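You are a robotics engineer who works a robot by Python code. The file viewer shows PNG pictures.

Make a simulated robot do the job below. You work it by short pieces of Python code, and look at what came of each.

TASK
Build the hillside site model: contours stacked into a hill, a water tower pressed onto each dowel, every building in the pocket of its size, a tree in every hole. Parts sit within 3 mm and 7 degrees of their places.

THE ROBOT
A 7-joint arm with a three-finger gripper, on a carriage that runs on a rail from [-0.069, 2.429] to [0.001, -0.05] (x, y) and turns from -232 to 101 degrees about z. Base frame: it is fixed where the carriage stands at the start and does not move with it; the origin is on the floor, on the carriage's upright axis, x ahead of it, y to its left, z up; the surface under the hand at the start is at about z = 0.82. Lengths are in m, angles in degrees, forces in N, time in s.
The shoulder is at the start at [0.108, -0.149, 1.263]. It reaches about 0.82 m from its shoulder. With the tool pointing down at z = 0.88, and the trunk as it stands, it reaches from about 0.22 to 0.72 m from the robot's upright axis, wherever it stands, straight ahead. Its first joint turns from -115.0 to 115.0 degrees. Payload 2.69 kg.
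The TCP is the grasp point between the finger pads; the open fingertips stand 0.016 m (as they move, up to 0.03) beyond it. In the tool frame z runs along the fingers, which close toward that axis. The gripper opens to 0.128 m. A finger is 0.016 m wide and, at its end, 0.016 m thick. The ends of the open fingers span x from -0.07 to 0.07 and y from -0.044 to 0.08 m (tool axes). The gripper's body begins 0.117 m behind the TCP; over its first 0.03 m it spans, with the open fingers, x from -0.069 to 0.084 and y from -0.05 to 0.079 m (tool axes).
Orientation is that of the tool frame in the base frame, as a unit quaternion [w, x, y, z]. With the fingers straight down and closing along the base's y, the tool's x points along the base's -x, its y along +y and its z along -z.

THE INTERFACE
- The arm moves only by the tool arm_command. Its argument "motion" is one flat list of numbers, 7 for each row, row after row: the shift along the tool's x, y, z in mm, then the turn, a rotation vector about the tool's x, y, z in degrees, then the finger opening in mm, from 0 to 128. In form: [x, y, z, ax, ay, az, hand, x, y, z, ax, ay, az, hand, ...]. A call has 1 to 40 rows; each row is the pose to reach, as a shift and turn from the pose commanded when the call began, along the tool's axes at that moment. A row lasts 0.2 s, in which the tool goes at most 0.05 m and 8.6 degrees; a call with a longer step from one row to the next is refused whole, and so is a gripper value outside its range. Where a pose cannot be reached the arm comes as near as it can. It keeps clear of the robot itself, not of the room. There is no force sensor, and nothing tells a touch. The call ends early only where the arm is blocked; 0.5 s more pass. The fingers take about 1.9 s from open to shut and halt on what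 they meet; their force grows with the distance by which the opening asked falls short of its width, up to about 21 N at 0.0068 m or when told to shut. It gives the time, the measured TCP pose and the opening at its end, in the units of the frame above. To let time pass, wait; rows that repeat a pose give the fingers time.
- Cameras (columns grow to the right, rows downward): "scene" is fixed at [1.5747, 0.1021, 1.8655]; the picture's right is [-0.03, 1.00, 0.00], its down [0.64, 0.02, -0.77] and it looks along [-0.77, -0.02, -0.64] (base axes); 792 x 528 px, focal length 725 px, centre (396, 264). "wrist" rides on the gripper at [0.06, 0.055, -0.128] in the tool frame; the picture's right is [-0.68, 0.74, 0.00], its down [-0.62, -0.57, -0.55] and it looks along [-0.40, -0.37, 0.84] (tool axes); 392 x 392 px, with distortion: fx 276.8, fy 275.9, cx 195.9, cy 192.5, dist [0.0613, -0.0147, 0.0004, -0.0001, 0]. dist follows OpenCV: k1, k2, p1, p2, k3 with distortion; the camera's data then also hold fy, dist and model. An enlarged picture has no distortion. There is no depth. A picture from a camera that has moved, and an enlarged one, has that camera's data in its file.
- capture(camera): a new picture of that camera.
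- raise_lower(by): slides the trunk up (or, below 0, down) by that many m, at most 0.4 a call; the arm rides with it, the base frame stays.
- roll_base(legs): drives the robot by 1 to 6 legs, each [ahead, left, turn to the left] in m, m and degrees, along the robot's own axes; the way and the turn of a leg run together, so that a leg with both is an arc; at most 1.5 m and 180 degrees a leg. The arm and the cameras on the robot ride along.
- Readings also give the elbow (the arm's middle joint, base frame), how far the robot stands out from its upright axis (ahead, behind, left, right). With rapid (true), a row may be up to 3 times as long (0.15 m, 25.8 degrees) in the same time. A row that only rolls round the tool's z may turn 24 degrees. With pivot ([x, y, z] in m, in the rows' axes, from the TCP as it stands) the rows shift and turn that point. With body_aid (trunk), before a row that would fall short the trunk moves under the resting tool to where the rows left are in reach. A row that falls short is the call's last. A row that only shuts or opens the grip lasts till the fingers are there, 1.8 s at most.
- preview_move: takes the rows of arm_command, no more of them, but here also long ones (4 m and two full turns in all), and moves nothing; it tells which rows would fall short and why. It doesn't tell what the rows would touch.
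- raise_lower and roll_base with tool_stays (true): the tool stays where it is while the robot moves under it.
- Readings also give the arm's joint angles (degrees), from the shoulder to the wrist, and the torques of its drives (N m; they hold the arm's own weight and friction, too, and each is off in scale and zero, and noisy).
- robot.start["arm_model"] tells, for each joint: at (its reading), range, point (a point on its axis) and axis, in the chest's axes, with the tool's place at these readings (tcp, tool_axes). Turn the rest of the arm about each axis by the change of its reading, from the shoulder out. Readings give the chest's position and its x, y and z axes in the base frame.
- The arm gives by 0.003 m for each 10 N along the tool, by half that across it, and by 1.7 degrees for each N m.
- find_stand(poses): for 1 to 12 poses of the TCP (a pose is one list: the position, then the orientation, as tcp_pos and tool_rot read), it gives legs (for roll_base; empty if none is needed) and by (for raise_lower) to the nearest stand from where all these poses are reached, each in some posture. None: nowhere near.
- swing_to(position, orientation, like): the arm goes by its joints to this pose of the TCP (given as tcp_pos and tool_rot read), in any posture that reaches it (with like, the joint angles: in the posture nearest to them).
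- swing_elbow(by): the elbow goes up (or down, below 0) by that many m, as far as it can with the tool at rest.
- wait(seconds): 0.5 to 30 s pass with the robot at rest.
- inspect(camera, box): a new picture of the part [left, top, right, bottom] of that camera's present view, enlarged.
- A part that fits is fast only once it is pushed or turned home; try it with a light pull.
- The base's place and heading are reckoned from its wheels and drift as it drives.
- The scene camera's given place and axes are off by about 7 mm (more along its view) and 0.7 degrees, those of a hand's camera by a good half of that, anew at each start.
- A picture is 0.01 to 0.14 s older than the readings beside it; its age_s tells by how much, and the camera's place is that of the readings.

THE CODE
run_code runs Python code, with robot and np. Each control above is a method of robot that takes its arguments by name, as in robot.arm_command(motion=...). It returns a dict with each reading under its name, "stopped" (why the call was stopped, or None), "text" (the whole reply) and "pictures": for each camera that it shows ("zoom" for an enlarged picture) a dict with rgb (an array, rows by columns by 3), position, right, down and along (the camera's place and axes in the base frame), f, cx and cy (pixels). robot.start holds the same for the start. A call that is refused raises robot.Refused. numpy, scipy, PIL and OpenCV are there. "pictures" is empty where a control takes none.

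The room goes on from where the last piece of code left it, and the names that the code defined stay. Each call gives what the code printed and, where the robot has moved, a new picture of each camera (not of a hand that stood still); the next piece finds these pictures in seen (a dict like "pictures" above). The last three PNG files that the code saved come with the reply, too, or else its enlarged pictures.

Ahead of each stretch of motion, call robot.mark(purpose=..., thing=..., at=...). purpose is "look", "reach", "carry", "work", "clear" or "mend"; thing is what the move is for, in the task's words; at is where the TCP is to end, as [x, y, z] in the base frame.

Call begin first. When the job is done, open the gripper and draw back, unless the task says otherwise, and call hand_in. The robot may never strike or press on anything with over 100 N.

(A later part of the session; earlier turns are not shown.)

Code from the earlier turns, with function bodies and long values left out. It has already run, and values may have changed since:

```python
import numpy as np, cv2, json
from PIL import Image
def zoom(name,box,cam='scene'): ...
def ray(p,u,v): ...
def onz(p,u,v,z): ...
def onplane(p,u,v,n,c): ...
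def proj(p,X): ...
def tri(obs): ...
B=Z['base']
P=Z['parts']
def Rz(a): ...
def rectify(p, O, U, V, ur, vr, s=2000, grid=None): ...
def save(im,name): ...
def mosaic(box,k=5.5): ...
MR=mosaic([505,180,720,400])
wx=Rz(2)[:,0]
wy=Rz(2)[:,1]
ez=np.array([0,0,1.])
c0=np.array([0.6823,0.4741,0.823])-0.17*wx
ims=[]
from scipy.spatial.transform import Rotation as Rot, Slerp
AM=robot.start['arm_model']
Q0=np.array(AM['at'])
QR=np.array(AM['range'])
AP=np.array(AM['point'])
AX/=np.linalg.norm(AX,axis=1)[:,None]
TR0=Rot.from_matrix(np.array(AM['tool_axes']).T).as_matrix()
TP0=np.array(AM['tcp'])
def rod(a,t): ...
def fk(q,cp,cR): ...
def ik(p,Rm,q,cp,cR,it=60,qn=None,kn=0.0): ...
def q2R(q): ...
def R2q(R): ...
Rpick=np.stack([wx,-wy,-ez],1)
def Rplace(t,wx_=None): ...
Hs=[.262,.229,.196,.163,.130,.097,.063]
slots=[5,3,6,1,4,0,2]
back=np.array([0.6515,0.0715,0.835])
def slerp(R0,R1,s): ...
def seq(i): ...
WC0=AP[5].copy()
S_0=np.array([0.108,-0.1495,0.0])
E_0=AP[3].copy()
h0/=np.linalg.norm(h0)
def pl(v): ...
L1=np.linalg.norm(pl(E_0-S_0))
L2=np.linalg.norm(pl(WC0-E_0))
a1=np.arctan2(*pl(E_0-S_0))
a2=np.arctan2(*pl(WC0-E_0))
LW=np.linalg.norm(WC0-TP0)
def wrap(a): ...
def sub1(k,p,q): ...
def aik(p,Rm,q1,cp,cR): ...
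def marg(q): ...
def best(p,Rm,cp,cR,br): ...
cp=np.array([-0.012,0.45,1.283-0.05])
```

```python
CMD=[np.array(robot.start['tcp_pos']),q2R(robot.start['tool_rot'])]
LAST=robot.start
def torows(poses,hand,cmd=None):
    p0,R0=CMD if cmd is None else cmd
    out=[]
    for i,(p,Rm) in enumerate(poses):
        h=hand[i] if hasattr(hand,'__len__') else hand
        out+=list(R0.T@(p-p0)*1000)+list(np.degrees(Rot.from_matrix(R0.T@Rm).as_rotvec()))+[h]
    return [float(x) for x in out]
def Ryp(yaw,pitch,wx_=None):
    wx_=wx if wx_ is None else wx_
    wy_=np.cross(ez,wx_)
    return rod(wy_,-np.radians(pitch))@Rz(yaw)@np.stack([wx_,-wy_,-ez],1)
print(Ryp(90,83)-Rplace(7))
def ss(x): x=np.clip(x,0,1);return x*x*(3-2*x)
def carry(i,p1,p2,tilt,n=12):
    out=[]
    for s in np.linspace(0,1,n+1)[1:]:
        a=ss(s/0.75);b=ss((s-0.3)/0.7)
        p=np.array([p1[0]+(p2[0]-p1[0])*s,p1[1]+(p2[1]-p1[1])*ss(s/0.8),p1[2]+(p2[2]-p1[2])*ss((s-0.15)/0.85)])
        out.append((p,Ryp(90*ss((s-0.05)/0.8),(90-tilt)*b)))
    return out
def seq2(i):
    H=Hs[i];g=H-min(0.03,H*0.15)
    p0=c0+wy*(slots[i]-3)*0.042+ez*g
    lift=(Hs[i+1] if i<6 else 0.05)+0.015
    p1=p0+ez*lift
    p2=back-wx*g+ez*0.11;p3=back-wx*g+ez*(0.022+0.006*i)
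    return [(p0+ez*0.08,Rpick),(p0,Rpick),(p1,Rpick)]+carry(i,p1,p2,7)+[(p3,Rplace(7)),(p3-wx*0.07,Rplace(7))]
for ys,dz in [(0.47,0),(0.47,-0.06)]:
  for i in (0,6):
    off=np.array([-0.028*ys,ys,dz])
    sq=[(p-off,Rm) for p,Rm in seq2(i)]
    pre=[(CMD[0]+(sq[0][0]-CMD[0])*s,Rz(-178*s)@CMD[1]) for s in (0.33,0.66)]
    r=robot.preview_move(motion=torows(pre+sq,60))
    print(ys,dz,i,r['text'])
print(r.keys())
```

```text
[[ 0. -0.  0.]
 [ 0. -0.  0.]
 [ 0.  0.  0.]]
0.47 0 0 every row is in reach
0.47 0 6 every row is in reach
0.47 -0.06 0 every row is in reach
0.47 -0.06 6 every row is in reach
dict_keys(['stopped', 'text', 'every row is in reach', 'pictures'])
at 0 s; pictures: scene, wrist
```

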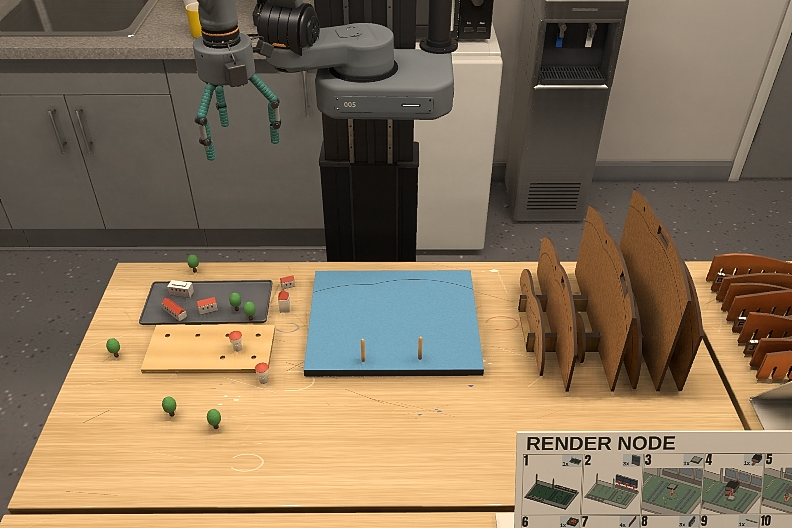

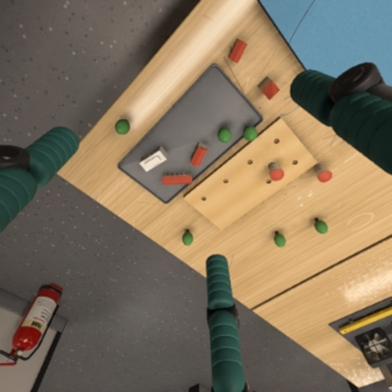

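```python
MB=mosaic([290,255,500,385],6);MP=mosaic([95,245,310,440],6)
def wmosaic(box=(0,0,392,392),k=4):
    l,t,r,b=box;w=int(392/k);tiles=[]
    xs=np.linspace(l,max(l,r-w),int(np.ceil(max(0,r-l-w)/(w-8)))+1);ys=np.linspace(t,max(t,b-w),int(np.ceil(max(0,b-t-w)/(w-8)))+1)
    for x in xs:
        for y in ys:
            x0=int(min(x,392-w));y0=int(min(y,392-w))
            tiles.append(robot.inspect(camera='wrist',box=[x0,y0,x0+w,y0+w])['pictures']['zoom'])
    kk=392/w;f=276.8*kk
    out=np.zeros((int((b-t)*kk),int((r-l)*kk),3),np.uint8)
    cx=(195.9-l)*kk;cy=(192.5-t)*kk
    for p in tiles:
        s=f/p['f']
        M=np.array([[s,0,(cx-0.5)-s*(p['cx']-0.5)],[0,s,(cy-0.5)-s*(p['cy']-0.5)]],float)
        im=cv2.warpAffine(p['rgb'],M,out.shape[1::-1],flags=cv2.INTER_LINEAR)
        m=np.zeros(p['rgb'].shape[:2],np.uint8);m[3:-3,3:-3]=255
        m=cv2.warpAffine(m,M,out.shape[1::-1])==255
        out[m]=im[m]
    q=dict(tiles[0]);q.update(rgb=out,cx=cx,cy=cy,f=f)
    return q
VIEWS={}
def tcp(r=None):
    r=r or LAST
    return np.array(r['tcp_pos']),q2R(r['tool_rot'])
def wview(name,box=(0,0,392,392),k=3):
    p=wmosaic(box,k);p['tcp']=tcp();VIEWS[name]=p;return p
wview('w0');MG=mosaic([170,20,300,170],6)
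robot.mark(purpose='reach',thing='largest contour',at=[0.51,0.555,1.12])
LAST=robot.roll_base(legs=[[-0.013,0.47,0]])
print(LAST['text'])
save(VIEWS['w0']['rgb'],'a');save(wview('w1')['rgb'],'b')
```

```text
time_s: 2.7
tcp_pos: [0.3505, 0.2549, 1.1797]
tool_rot: [0.0, -0.003, 1.0, 0.0]
gripper_width: 0.1279
joint angles: [72.2, -56.2, 4.3, 121.5, -17.3, 63.4, -33.0]
joint torques: [0.81, -0.58, -7.62, -5.42, -0.05, -0.14, -0.09]
elbow: [0.1471, 0.309, 1.5679]
trunk travel left (down, up): [-0.9, 0.09]
robot x, y, heading: [-0.0138, 0.4704, 0.3]
stands out: [0.443, 0.219, 2.17, 0.735]
chest position: [-0.0149, 0.4748, 1.2829]
chest axes: [[1.0, 0.0069, 0.0008], [-0.0069, 1.0, -0.0015], [-0.0008, 0.0015, 1.0]]
at 3 s; pictures: scene, wrist, a.png, b.png
```

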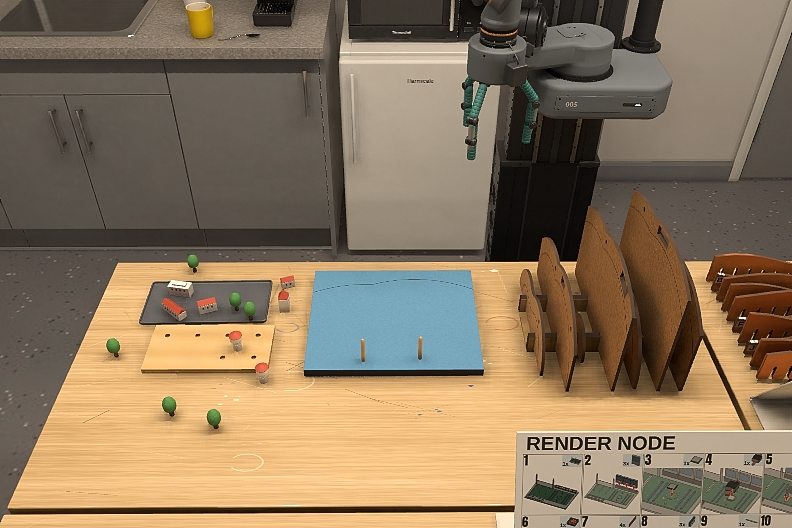

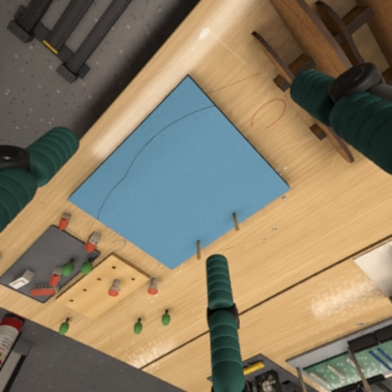

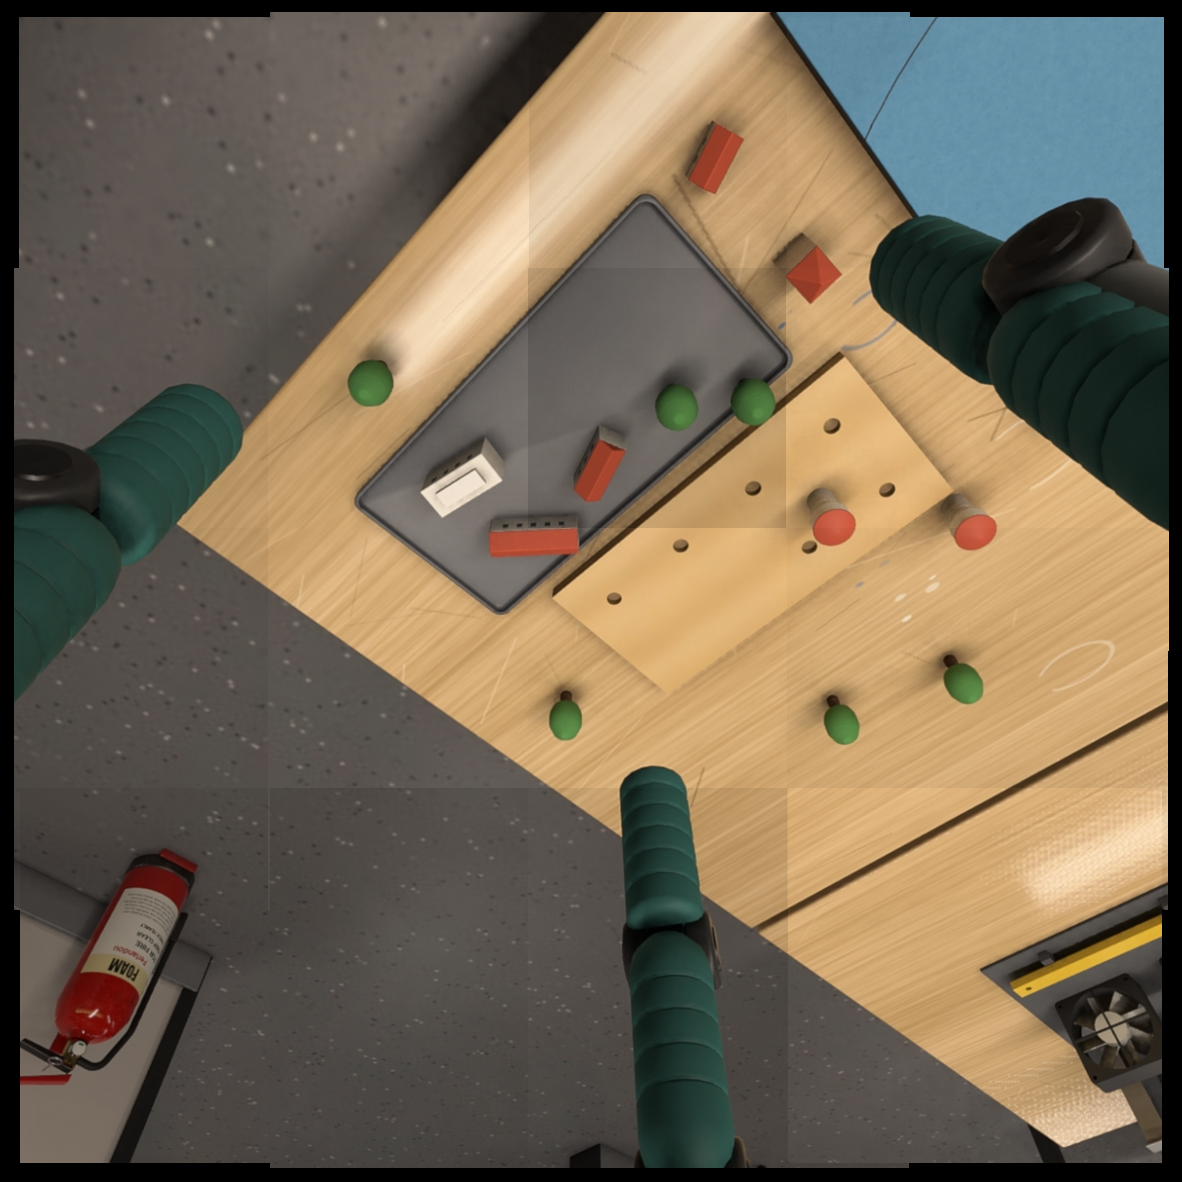

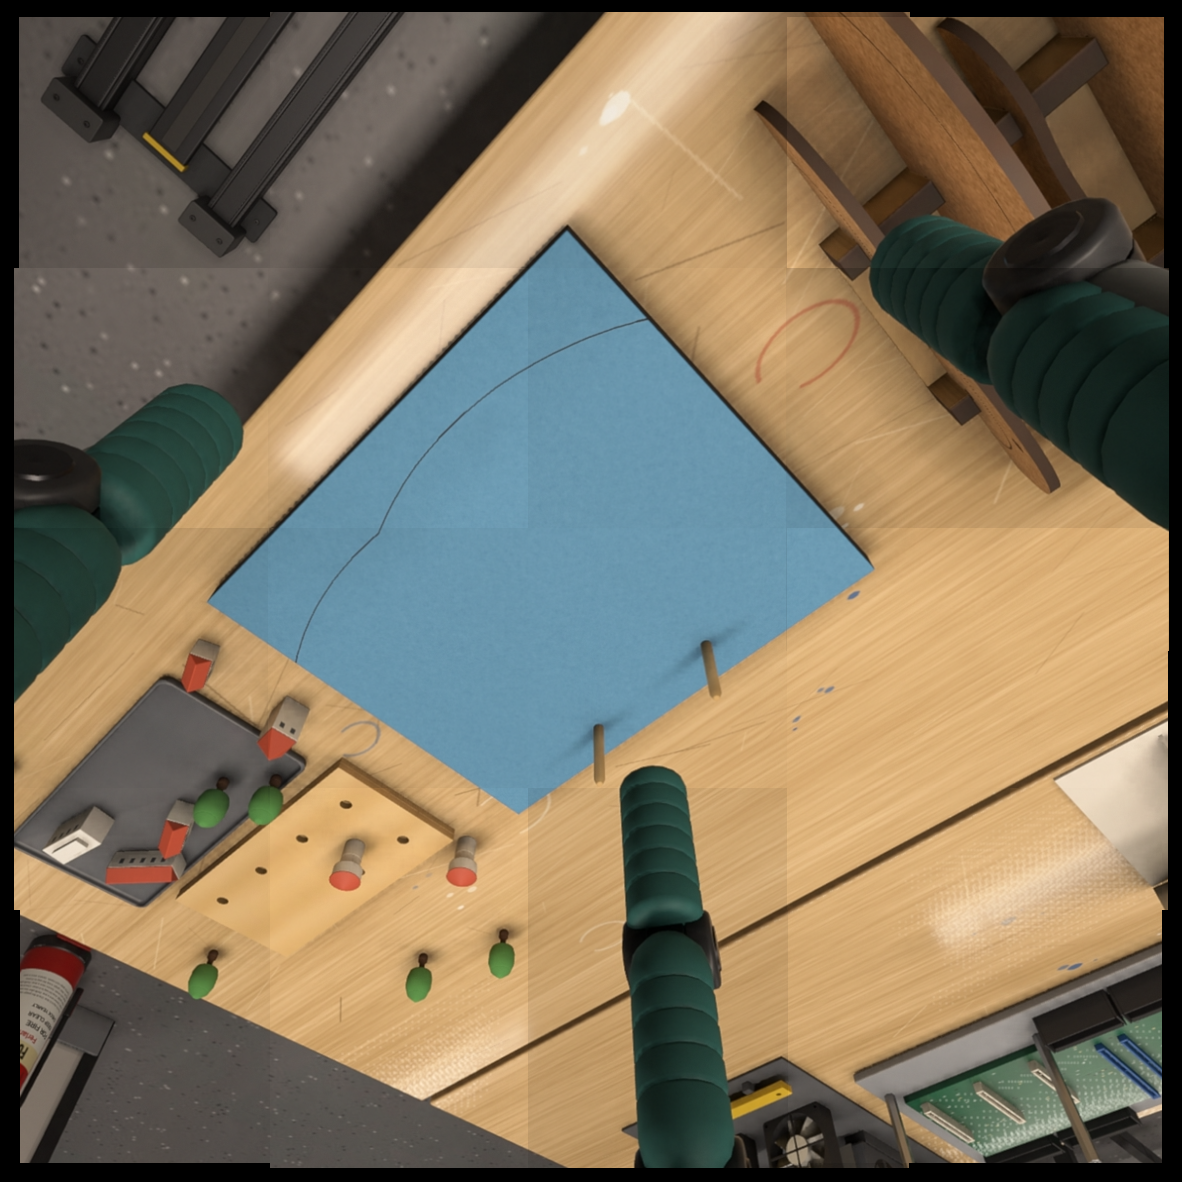

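```python
for nm in ('w0','w1'):
    v=VIEWS[nm];p,Rm=v['tcp'];print(Rm.T@(v['position']-p),Rm.T@v['right'],Rm.T@v['down'],Rm.T@v['along'])
SV={'g0':MG};MG['tcp']=tcp(robot.start)
def sview(name,box,k=6):
    p=mosaic([int(x) for x in box],k);p['tcp']=tcp();SV[name]=p;return p
sview('g1',[440,20,570,170])
CMD=list(tcp());HAND=128.;LOG=[]
def ang(Ra,Rb): return np.degrees(np.linalg.norm(Rot.from_matrix(Ra@Rb.T).as_rotvec()))
def line(a,b,n=20):
    return [(a[0]+(b[0]-a[0])*s,slerp(a[1],b[1],s),a[2]+(b[2]-a[2])*s) for s in np.linspace(0,1,n+1)[1:]]
def here(): return (CMD[0].copy(),CMD[1].copy(),HAND)
def resample(path,v=0.042,w=8.0,a0=2.0,a1=3.0):
    path=[here()]+list(path)
    vs=v if hasattr(v,'__len__') else [v]*(len(path)-1)
    d=[max(np.linalg.norm(b[0]-a[0])/vv,ang(a[1],b[1])/w,abs(b[2]-a[2])/14,1e-6) for a,b,vv in zip(path,path[1:],vs)]
    c=np.r_[0,np.cumsum(d)];T=c[-1]
    n=max(1,int(np.ceil(T+(a0+a1)/2)))
    t=np.linspace(0,n,n*20+1);sp=np.minimum(1,np.minimum(t/max(a0,1e-6),(n-t)/max(a1,1e-6)))+1e-6
    u=np.r_[0,np.cumsum((sp[1:]+sp[:-1])/2)];u=u/u[-1]*T
    out=[]
    for x in u[20::20]:
        j=min(np.searchsorted(c,x,side='right')-1,len(d)-1);s=min(1,(x-c[j])/d[j]);a,b=path[j],path[j+1]
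        out.append((a[0]+(b[0]-a[0])*s,slerp(a[1],b[1],s),a[2]+(b[2]-a[2])*s))
    return out
def rowsof(rs): return torows([(p,Rm) for p,Rm,h in rs],[h for p,Rm,h in rs])
def report(r):
    p,Rm=tcp(r)
    print('t',r['time_s'],'stopped',r['stopped'],'tcp',p,'err mm',np.round((p-CMD[0])*1000,1),'rot err',np.round(np.degrees(Rot.from_matrix(Rm@CMD[1].T).as_rotvec()),2),'w',r['gripper_width'],'\n q',r['joint angles'],'tau',r['joint torques'],'chest z',r['chest position'][2])
def send(rs,check=True,**kw):
    global LAST,HAND,CMD
    for k in range(0,len(rs),40):
        part=rs[k:k+40];m=rowsof(part)
        if check:
            t=robot.preview_move(motion=m)['text']
            if 'every row is in reach' not in t: print('PREVIEW:',t);return False
        LAST=robot.arm_command(motion=m,**kw)
        CMD=[part[-1][0].copy(),part[-1][1].copy()];HAND=part[-1][2]
        LOG.append((CMD,{a:b for a,b in LAST.items() if a!='pictures'}))
        report(LAST)
        if LAST['stopped']: print(LAST['text']);return False
    return True
def go(path,check=True,**kw):
    rs=resample(path,**kw);print(len(rs),'rows');return send(rs,check)
tgt=c0+wy*(2*0.042)+ez*(0.262+0.065)
a=here();tot=Rot.from_matrix(Rpick@a[1].T).as_rotvec();A=np.degrees(tot[2]);A=A-360 if A>0 else A;print(A,tgt)
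res_=Rpick@(Rz(A)@a[1]).T
path=[(a[0]+(tgt-a[0])*s,slerp(np.eye(3),res_,s)@Rz(A*s)@a[1],128+(44-128)*s) for s in np.linspace(0,1,31)[1:]]
robot.mark(purpose='reach',thing='largest contour',at=tgt.tolist())
go(path)
save(wview('w2')['rgb'],'a');save(sview('g2',[570,50,740,260])['rgb'],'b')
```

```text
[ 0.0619  0.0532 -0.1279] [-0.677   0.7359 -0.0022] [-0.6145 -0.567  -0.5486] [-0.4049 -0.37    0.8361]
[ 0.0609  0.0537 -0.1269] [-0.6766  0.7364  0.0019] [-0.6151 -0.5638 -0.5511] [-0.4048 -0.3741  0.8344]
-178.34377364576005 [0.5095 0.5521 1.15  ]
25 rows
t 8.9 stopped None tcp [0.5105 0.5494 1.1473] err mm [ 1.  -2.7 -2.7] rot err [0.11 0.23 0.18] w 0.0439 
 q [-7.3, -2.7, 16.1, 113.7, -15.6, 58.9, 172.2] tau [0.17, -0.75, -9.82, -5.21, -0.13, -0.03, -0.01] chest z 1.2831
at 9 s; pictures: scene, wrist, a.png, b.png
```

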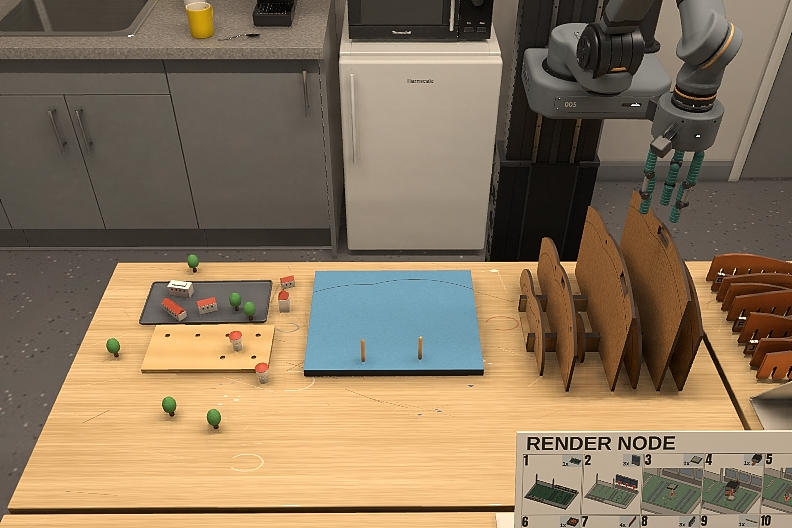

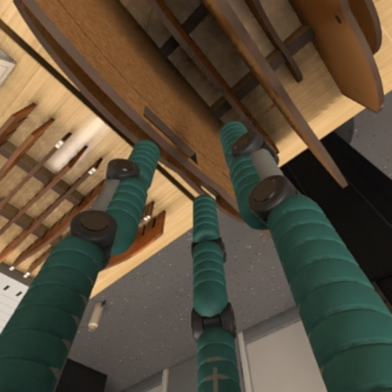

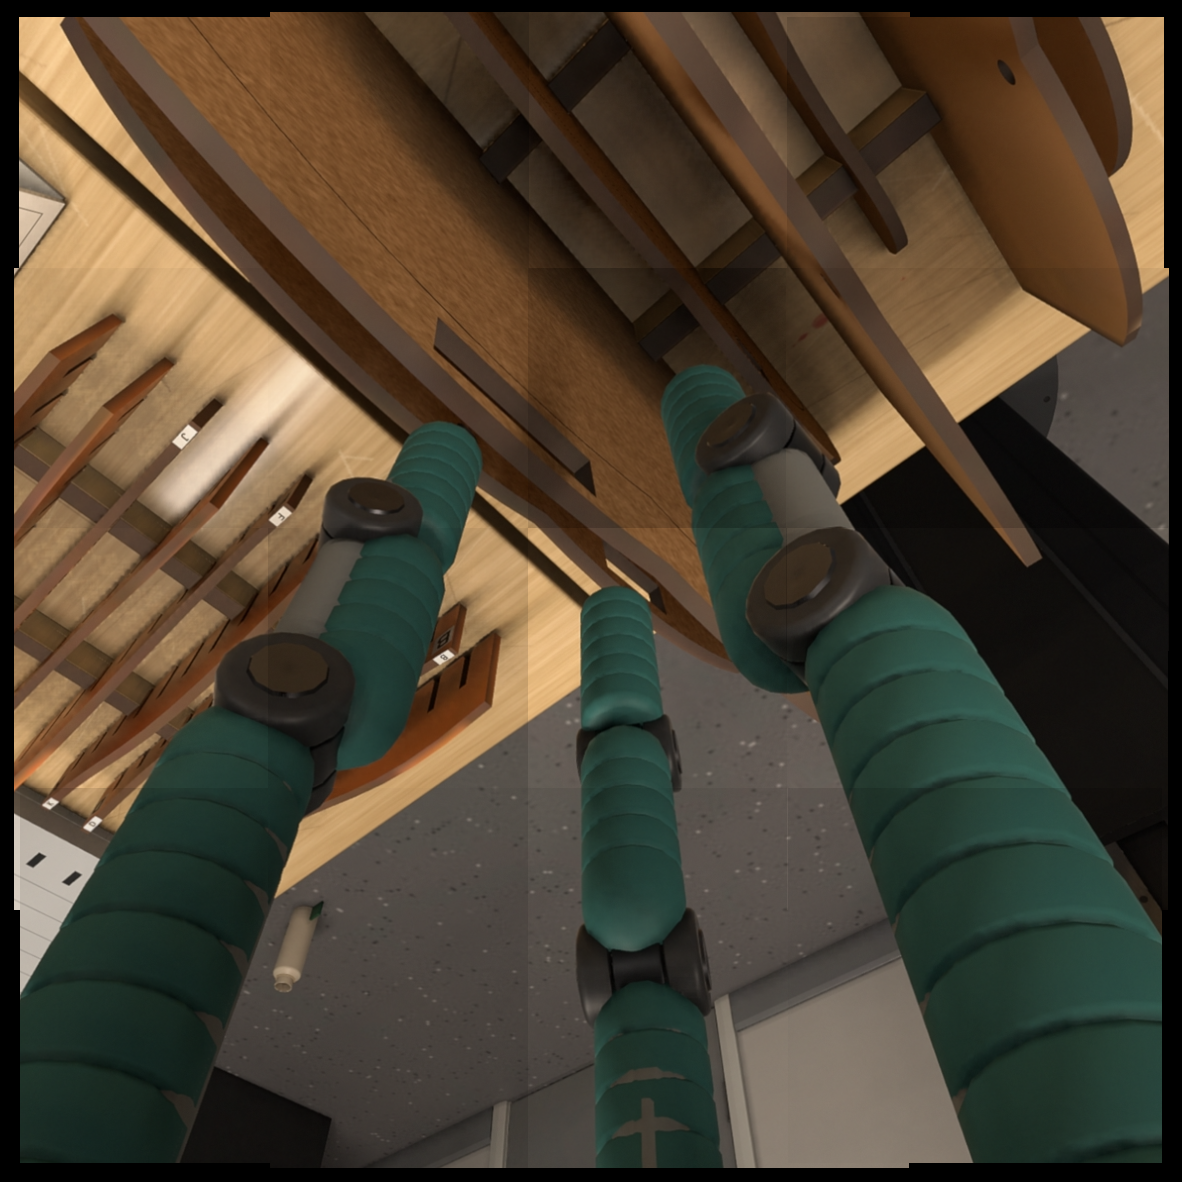

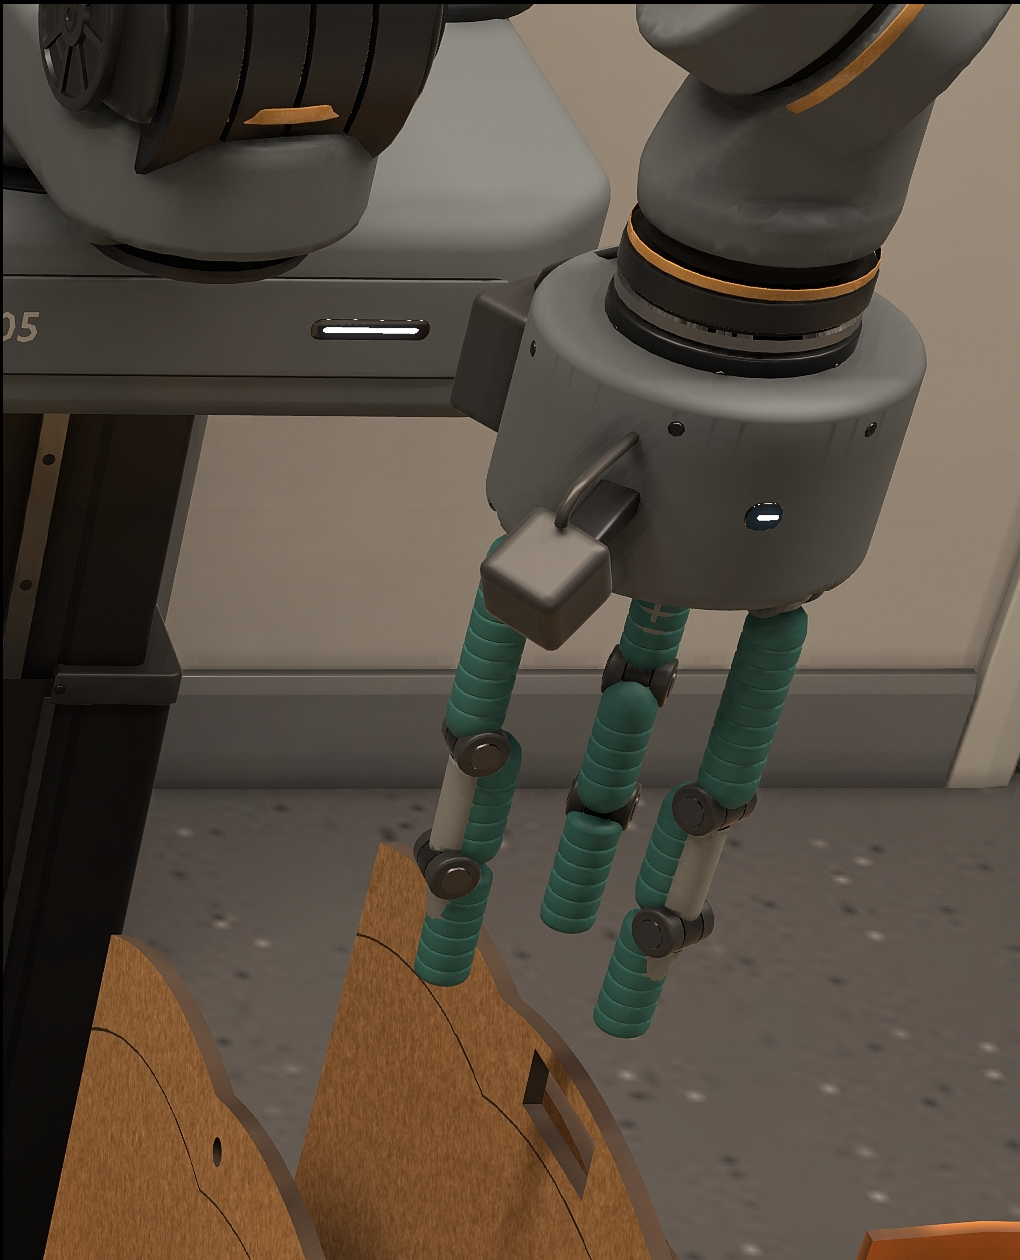

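```python
VIEWS['w2']['cmd']=(CMD[0].copy(),CMD[1].copy())
def crops(items,half=20,k=5,cols=6,name='a'):
    tiles=[]
    for lab,p,u,v in items:
        M=np.array([[k,0,half*k-k*(u-0.5)-0.5],[0,k,half*k-k*(v-0.5)-0.5]],float)
        im=cv2.warpAffine(p['rgb'],M,(2*half*k,2*half*k),flags=cv2.INTER_CUBIC)
        g=im.astype(float);lo,hi=np.percentile(g,1),np.percentile(g,99.5);im=np.clip((g-lo)/(hi-lo+1)*255,0,255).astype(np.uint8)
        c=half*k
        for a,b in [((c-14,c),(c-4,c)),((c+4,c),(c+14,c)),((c,c-14),(c,c-4)),((c,c+4),(c,c+14))]: cv2.line(im,a,b,(255,0,255),1)
        cv2.putText(im,str(lab),(3,12),0,0.42,(255,255,0),1);im[-1]=0;im[:,-1]=0
        tiles.append(im)
    while len(tiles)%cols:tiles.append(tiles[0]*0)
    save(np.vstack([np.hstack(tiles[i:i+cols]) for i in range(0,len(tiles),cols)]),name)
from scipy.ndimage import map_coordinates,gaussian_filter,gaussian_filter1d
def fimg(p):
    if '_f' not in p: p['_f']=gaussian_filter(p['rgb'].astype(np.float32),(0.7,0.7,0))
    return p['_f']
def samp(p,uv):
    f=fimg(p);return np.stack([map_coordinates(f[...,c],[uv[...,1]-0.5,uv[...,0]-0.5],order=1,mode='nearest') for c in range(3)],-1)
def edgepts(p,uv,nrm,rng=5,wv=None,mode='edge',along=2):
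    t=np.arange(-rng,rng+0.01,0.25);tan=np.stack([-nrm[:,1],nrm[:,0]],1)
    pr=np.mean([samp(p,uv[:,None]+t[None,:,None]*nrm[:,None]+a*tan[:,None]) for a in np.arange(-along,along+0.1,1.0)],0)
    if mode=='edge':
        g=gaussian_filter1d(pr,3,axis=1,order=1)*4
        g=np.linalg.norm(g,axis=2) if wv is None else g@np.array(wv,float)
    else:
        g=gaussian_filter1d(pr.mean(2),4,axis=1,order=2)*16
    j=np.clip(g.argmax(1),1,len(t)-2);i=np.arange(len(uv))
    a,b,c=g[i,j-1],g[i,j],g[i,j+1];den=a-2*b+c;off=np.clip(0.5*(a-c)/np.where(np.abs(den)<1e-9,-1e-9,den),-1,1)
    d=t[j]+off*0.25;b=np.where((j<=1)|(j>=len(t)-2),0,b)
    return uv+d[:,None]*nrm,b
def fitline(p,a,b,rng=4,m=0.08,wv=None,n=40):
    a=np.array(a,float);b=np.array(b,float);t=(b-a)/np.linalg.norm(b-a);nr=np.array([-t[1],t[0]])
    s=np.linspace(m,1-m,n);q,w=edgepts(p,a+s[:,None]*(b-a),np.tile(nr,(n,1)),rng,wv)
    q=q[w>0]
    vx,vy,x0,y0=cv2.fitLine(q.astype(np.float32),cv2.DIST_HUBER,0.3,0.01,0.001).ravel()
    return np.array([-vy,vx,vy*x0-vx*y0],float)
def poly(p,pts,**k):
    L=[fitline(p,pts[i],pts[(i+1)%len(pts)],**k) for i in range(len(pts))]
    out=[]
    for i in range(len(pts)):
        x=np.cross(L[i-1],L[i]);out.append(x[:2]/x[2])
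    return np.array(out)
def conv(pa,u,v,pb): 
    o,d=ray(pa,u,v);return proj(pb,o+d)[0]
OB={}  # (point, view) -> (u,v,sigma px)
CAM={'MB':MB,'MR':MR,'MP':MP,'g2':SV['g2'],'w0':VIEWS['w0'],'w1':VIEWS['w1'],'w2':VIEWS['w2']}
cb=poly(MB,[conv(B,*x,MB) for x in [(97,78),(681,77),(732,450),(51,453)]],wv=(0,0,1))
c1=poly(VIEWS['w1'],[(208,601),(567,232),(874,569),(519,814)],wv=(0,0,1));print(cb,c1)
for n,x,y in zip(['bFR','bFL','bBL','bBR'],cb,c1): OB[n,'MB']=(*x,0.5);OB[n,'w1']=(*y,0.5)
man={('kink','MB'):conv(B,311,130,MB),('kink','w1'):(379,533),('d1','MB'):conv(B,274,338,MB),('d2','MB'):conv(B,493,330,MB),('d1','w1'):(599.5,780),('d2','w1'):(715,693.5),
('lineR','MB'):conv(B,87,160,MB),('lineL','MB'):conv(B,691,149,MB),('lineR','w1'):(296,662),('lineL','w1'):(648,319),('lineR','w0'):(866,139),
('pk1','g2'):(535,1049),('pk2','g2'):(523,1103),('pk3','g2'):(582,1199),('pk4','g2'):(593,1142),('pk2','w2'):(596,496),('pk1','w2'):(590,461),('pk3','w2'):(438,317),
('L2a','g2'):(112,935),('L2a','w2'):(1043,559),('L2b','MR'):(383,511),('L4b','MR'):(174,511),('L1n','MR'):(1007,665),('L1n2','MR'):(1025,665)}
crops([(a+' '+b,CAM[b],*x) for (a,b),x in man.items()])
crops([('d',MB,*conv(B,275,378,MB)),('d',MB,*conv(B,491,370,MB))],half=90,k=3,cols=2,name='b')
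```

```text
[[ 153.5233   95.3212]
 [1083.9919   93.0116]
 [1164.1028  686.465 ]
 [  81.5502  690.1621]] [[207.068  601.598 ]
 [566.8886 230.0529]
 [875.1105 569.253 ]
 [518.7366 814.5163]]
at 9 s; pictures: a.png, b.png
```

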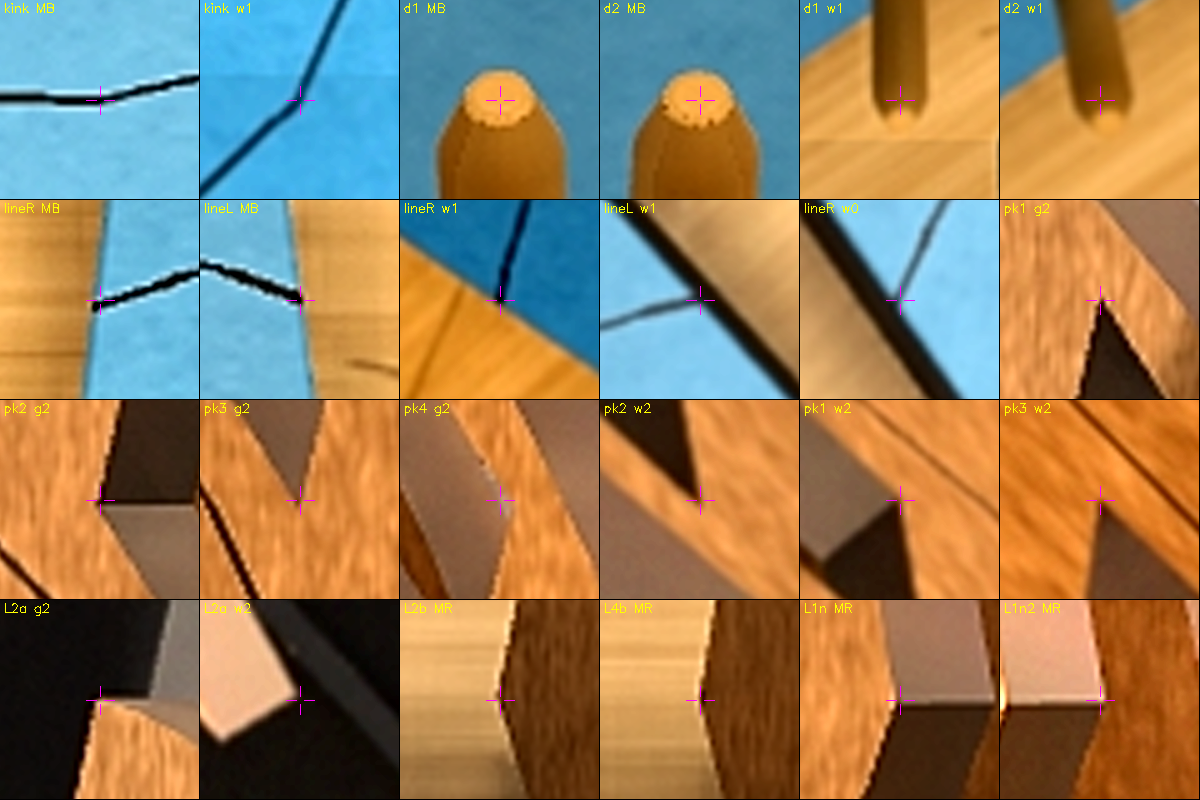

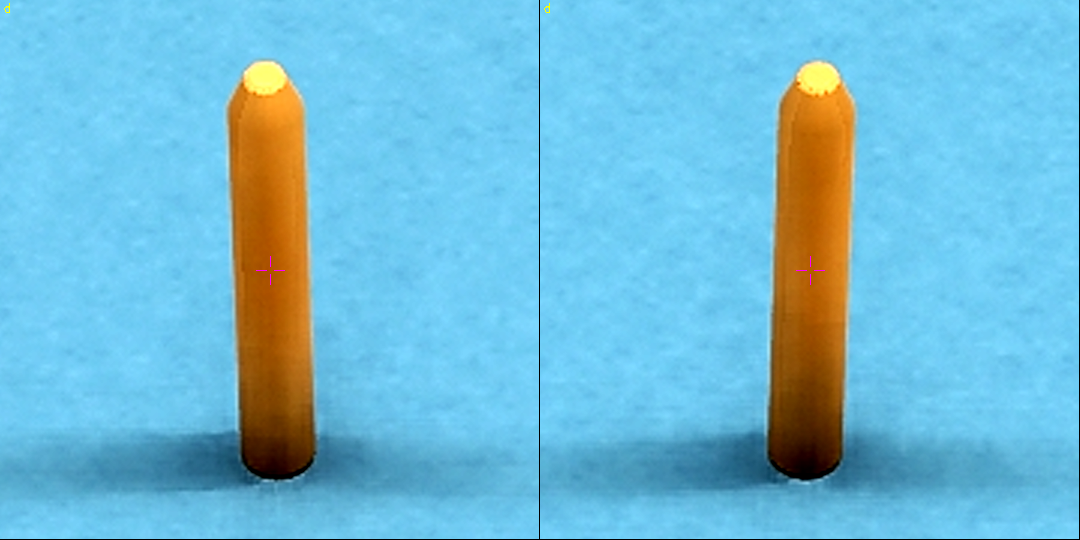

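```python
man[('pk1','w2')],man[('pk2','w2')]=(596,496),(589.5,461.5)
man.update({('pk4','w2'):(433,349),('pk4','g2'):(595,1144),('d1','w1'):(599.7,783.5),('d2','w1'):(716.5,697.5),('lineR','MB'):man['lineR','MB']+[-1.3,1.3],('lineL','MB'):man['lineL','MB']+[0.5,0],('L2a','g2'):(111,935),('L2a','w2'):(1042.5,558.5),('L4b','w2'):(1025,290),('L2c','w2'):(1028,567.5),('L2c','g2'):(128,935)})
for n in ('d1','d2'):man[n,'MB']=man[n,'MB']+[-0.2,-0.4]
for k in ['L2b','L1n','L1n2']:man.pop((k,'MR'))
for k,x in man.items():OB[k]=(*x,1.0)
OB['L2c','g2']=(128,935,2.0);OB['L4b','w2']=(1025,290,3);OB['L4b','MR']=(174,511,2)
def ellipse(p,c,ab,rng=3,wv=None,n=48,it=2):
    e=((c[0],c[1]),(2*ab[0],2*ab[1]),ab[2] if len(ab)>2 else 0)
    for _ in range(it):
        t=np.linspace(0,2*np.pi,n,endpoint=False);a,b=e[1][0]/2,e[1][1]/2;Rr=Rz(e[2])[:2,:2]
        uv=np.stack([a*np.cos(t),b*np.sin(t)],1)@Rr.T+e[0];nr=np.stack([b*np.cos(t),a*np.sin(t)],1)@Rr.T;nr/=np.linalg.norm(nr,axis=1)[:,None]
        q,w=edgepts(p,uv,nr,rng,wv,along=0)
        e=cv2.fitEllipse(q[w>0].astype(np.float32))
    return e
hs=[(297,252),(377,252),(536,251),(442,310),(525,310)];h0_=[(614,598),(681,545),(832,425),(809,547),(887,490)];h1_=[(222,901),(261,870),(346,804),None,(403,840)]
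its=[]
for i in range(5):
    e=ellipse(MP,conv(P,*hs[i],MP),(16,11),4,(1,1,1));OB['h%d'%i,'MP']=(*e[0],0.7);its.append((i,MP,*e[0]))
    e=ellipse(CAM['w0'],h0_[i],(8,7),3,(1,1,1));OB['h%d'%i,'w0']=(*e[0],0.7);its.append((i,CAM['w0'],*e[0]))
    if h1_[i]:
        e=ellipse(CAM['w1'],h1_[i],(6,4),2.5,(1,1,1));OB['h%d'%i,'w1']=(*e[0],0.7);its.append((i,CAM['w1'],*e[0]))
crops(its)
def cR(p): return Rot.from_matrix(np.stack([p['right'],p['down'],p['along']],1)).as_matrix()
ms=[(v['tcp'][1].T@(v['position']-v['tcp'][0]),v['tcp'][1].T@cR(v)) for v in VIEWS.values()]
WMp=np.mean([m[0] for m in ms],0);WMR=Rot.from_matrix([m[1] for m in ms]).mean().as_matrix()
for m in ms:print(m[0],np.degrees(Rot.from_matrix(m[1]@WMR.T).as_rotvec()))
def withpose(p,pos,Rm):
    q=dict(p);q.update(position=pos,right=Rm[:,0],down=Rm[:,1],along=Rm[:,2]);return q
FANG=np.radians([90,210,330])
def ztip(w): return 0.03-(0.062-np.sqrt(0.062**2-(w/2-0.0248)**2))
def finger_outline(cam,T,w,k,zt=None,L=0.024,Rf=0.008,rho=0.003):
    zt=ztip(w) if zt is None else zt
    c=(w/2+0.008)*np.array([np.cos(FANG[k]),np.sin(FANG[k]),0]);t=np.linspace(0,2*np.pi,60,endpoint=False)
    rings=[(Rf,zt-L)]+[(Rf-rho+rho*np.cos(a),zt-rho+rho*np.sin(a)) for a in np.linspace(0,np.pi/2,6)]
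    X=np.vstack([c+np.stack([r*np.cos(t),r*np.sin(t),z+0*t],1) for r,z in rings])
    uv=proj(cam,X@T[1].T+T[0]);hull=cv2.convexHull(uv.astype(np.float32),returnPoints=False).ravel()
    pts=[];nr=[];cen=uv.mean(0)
    for i,j in zip(hull,np.roll(hull,-1)):
        if i<60 and j<60:continue
        d=uv[j]-uv[i];l=np.linalg.norm(d);n=np.array([d[1],-d[0]])/l
        if n@(uv[i]-cen)<0:n=-n
        m=max(1,int(l/4))
        for s in (np.arange(m)+0.5)/m:pts.append(uv[i]+d*s);nr.append(n)
    return np.array(pts),np.array(nr)
CAM.update(g0=SV['g0'],g1=SV['g1'])
FW={'g0':.1279,'g1':.1279,'g2':.0439,'w1':.1279,'w2':.0439}
ims=[]
for n,w in FW.items():
    p=CAM[n];im=p['rgb'].copy();al=[]
    for k in range(3):
        pts,nr=finger_outline(p,p['tcp'],w,k);al.append(pts)
        for x in pts:cv2.circle(im,tuple(int(a) for a in x),1,(255,0,255),-1)
    al=np.vstack(al);lo=np.maximum(0,al.min(0)-40).astype(int);hi=(al.max(0)+40).astype(int)
    im=im[lo[1]:hi[1],lo[0]:hi[0]];s=min(600/im.shape[1],450/im.shape[0]);im=cv2.resize(im,None,fx=s,fy=s);o=np.zeros((451,601,3),np.uint8);o[:im.shape[0],:im.shape[1]]=im;ims.append(o)
save(np.vstack([np.hstack(ims[:2]),np.hstack(ims[2:4]),np.hstack([ims[4],ims[4]*0])]),'b')
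```

```text
[ 0.0619  0.0532 -0.1279] [-0.1131 -0.0148  0.0769]
[ 0.0609  0.0537 -0.1269] [0.1813 0.014  0.0432]
[ 0.0585  0.0541 -0.1268] [-0.0681  0.0008 -0.1202]
at 9 s; pictures: a.png, b.png
```

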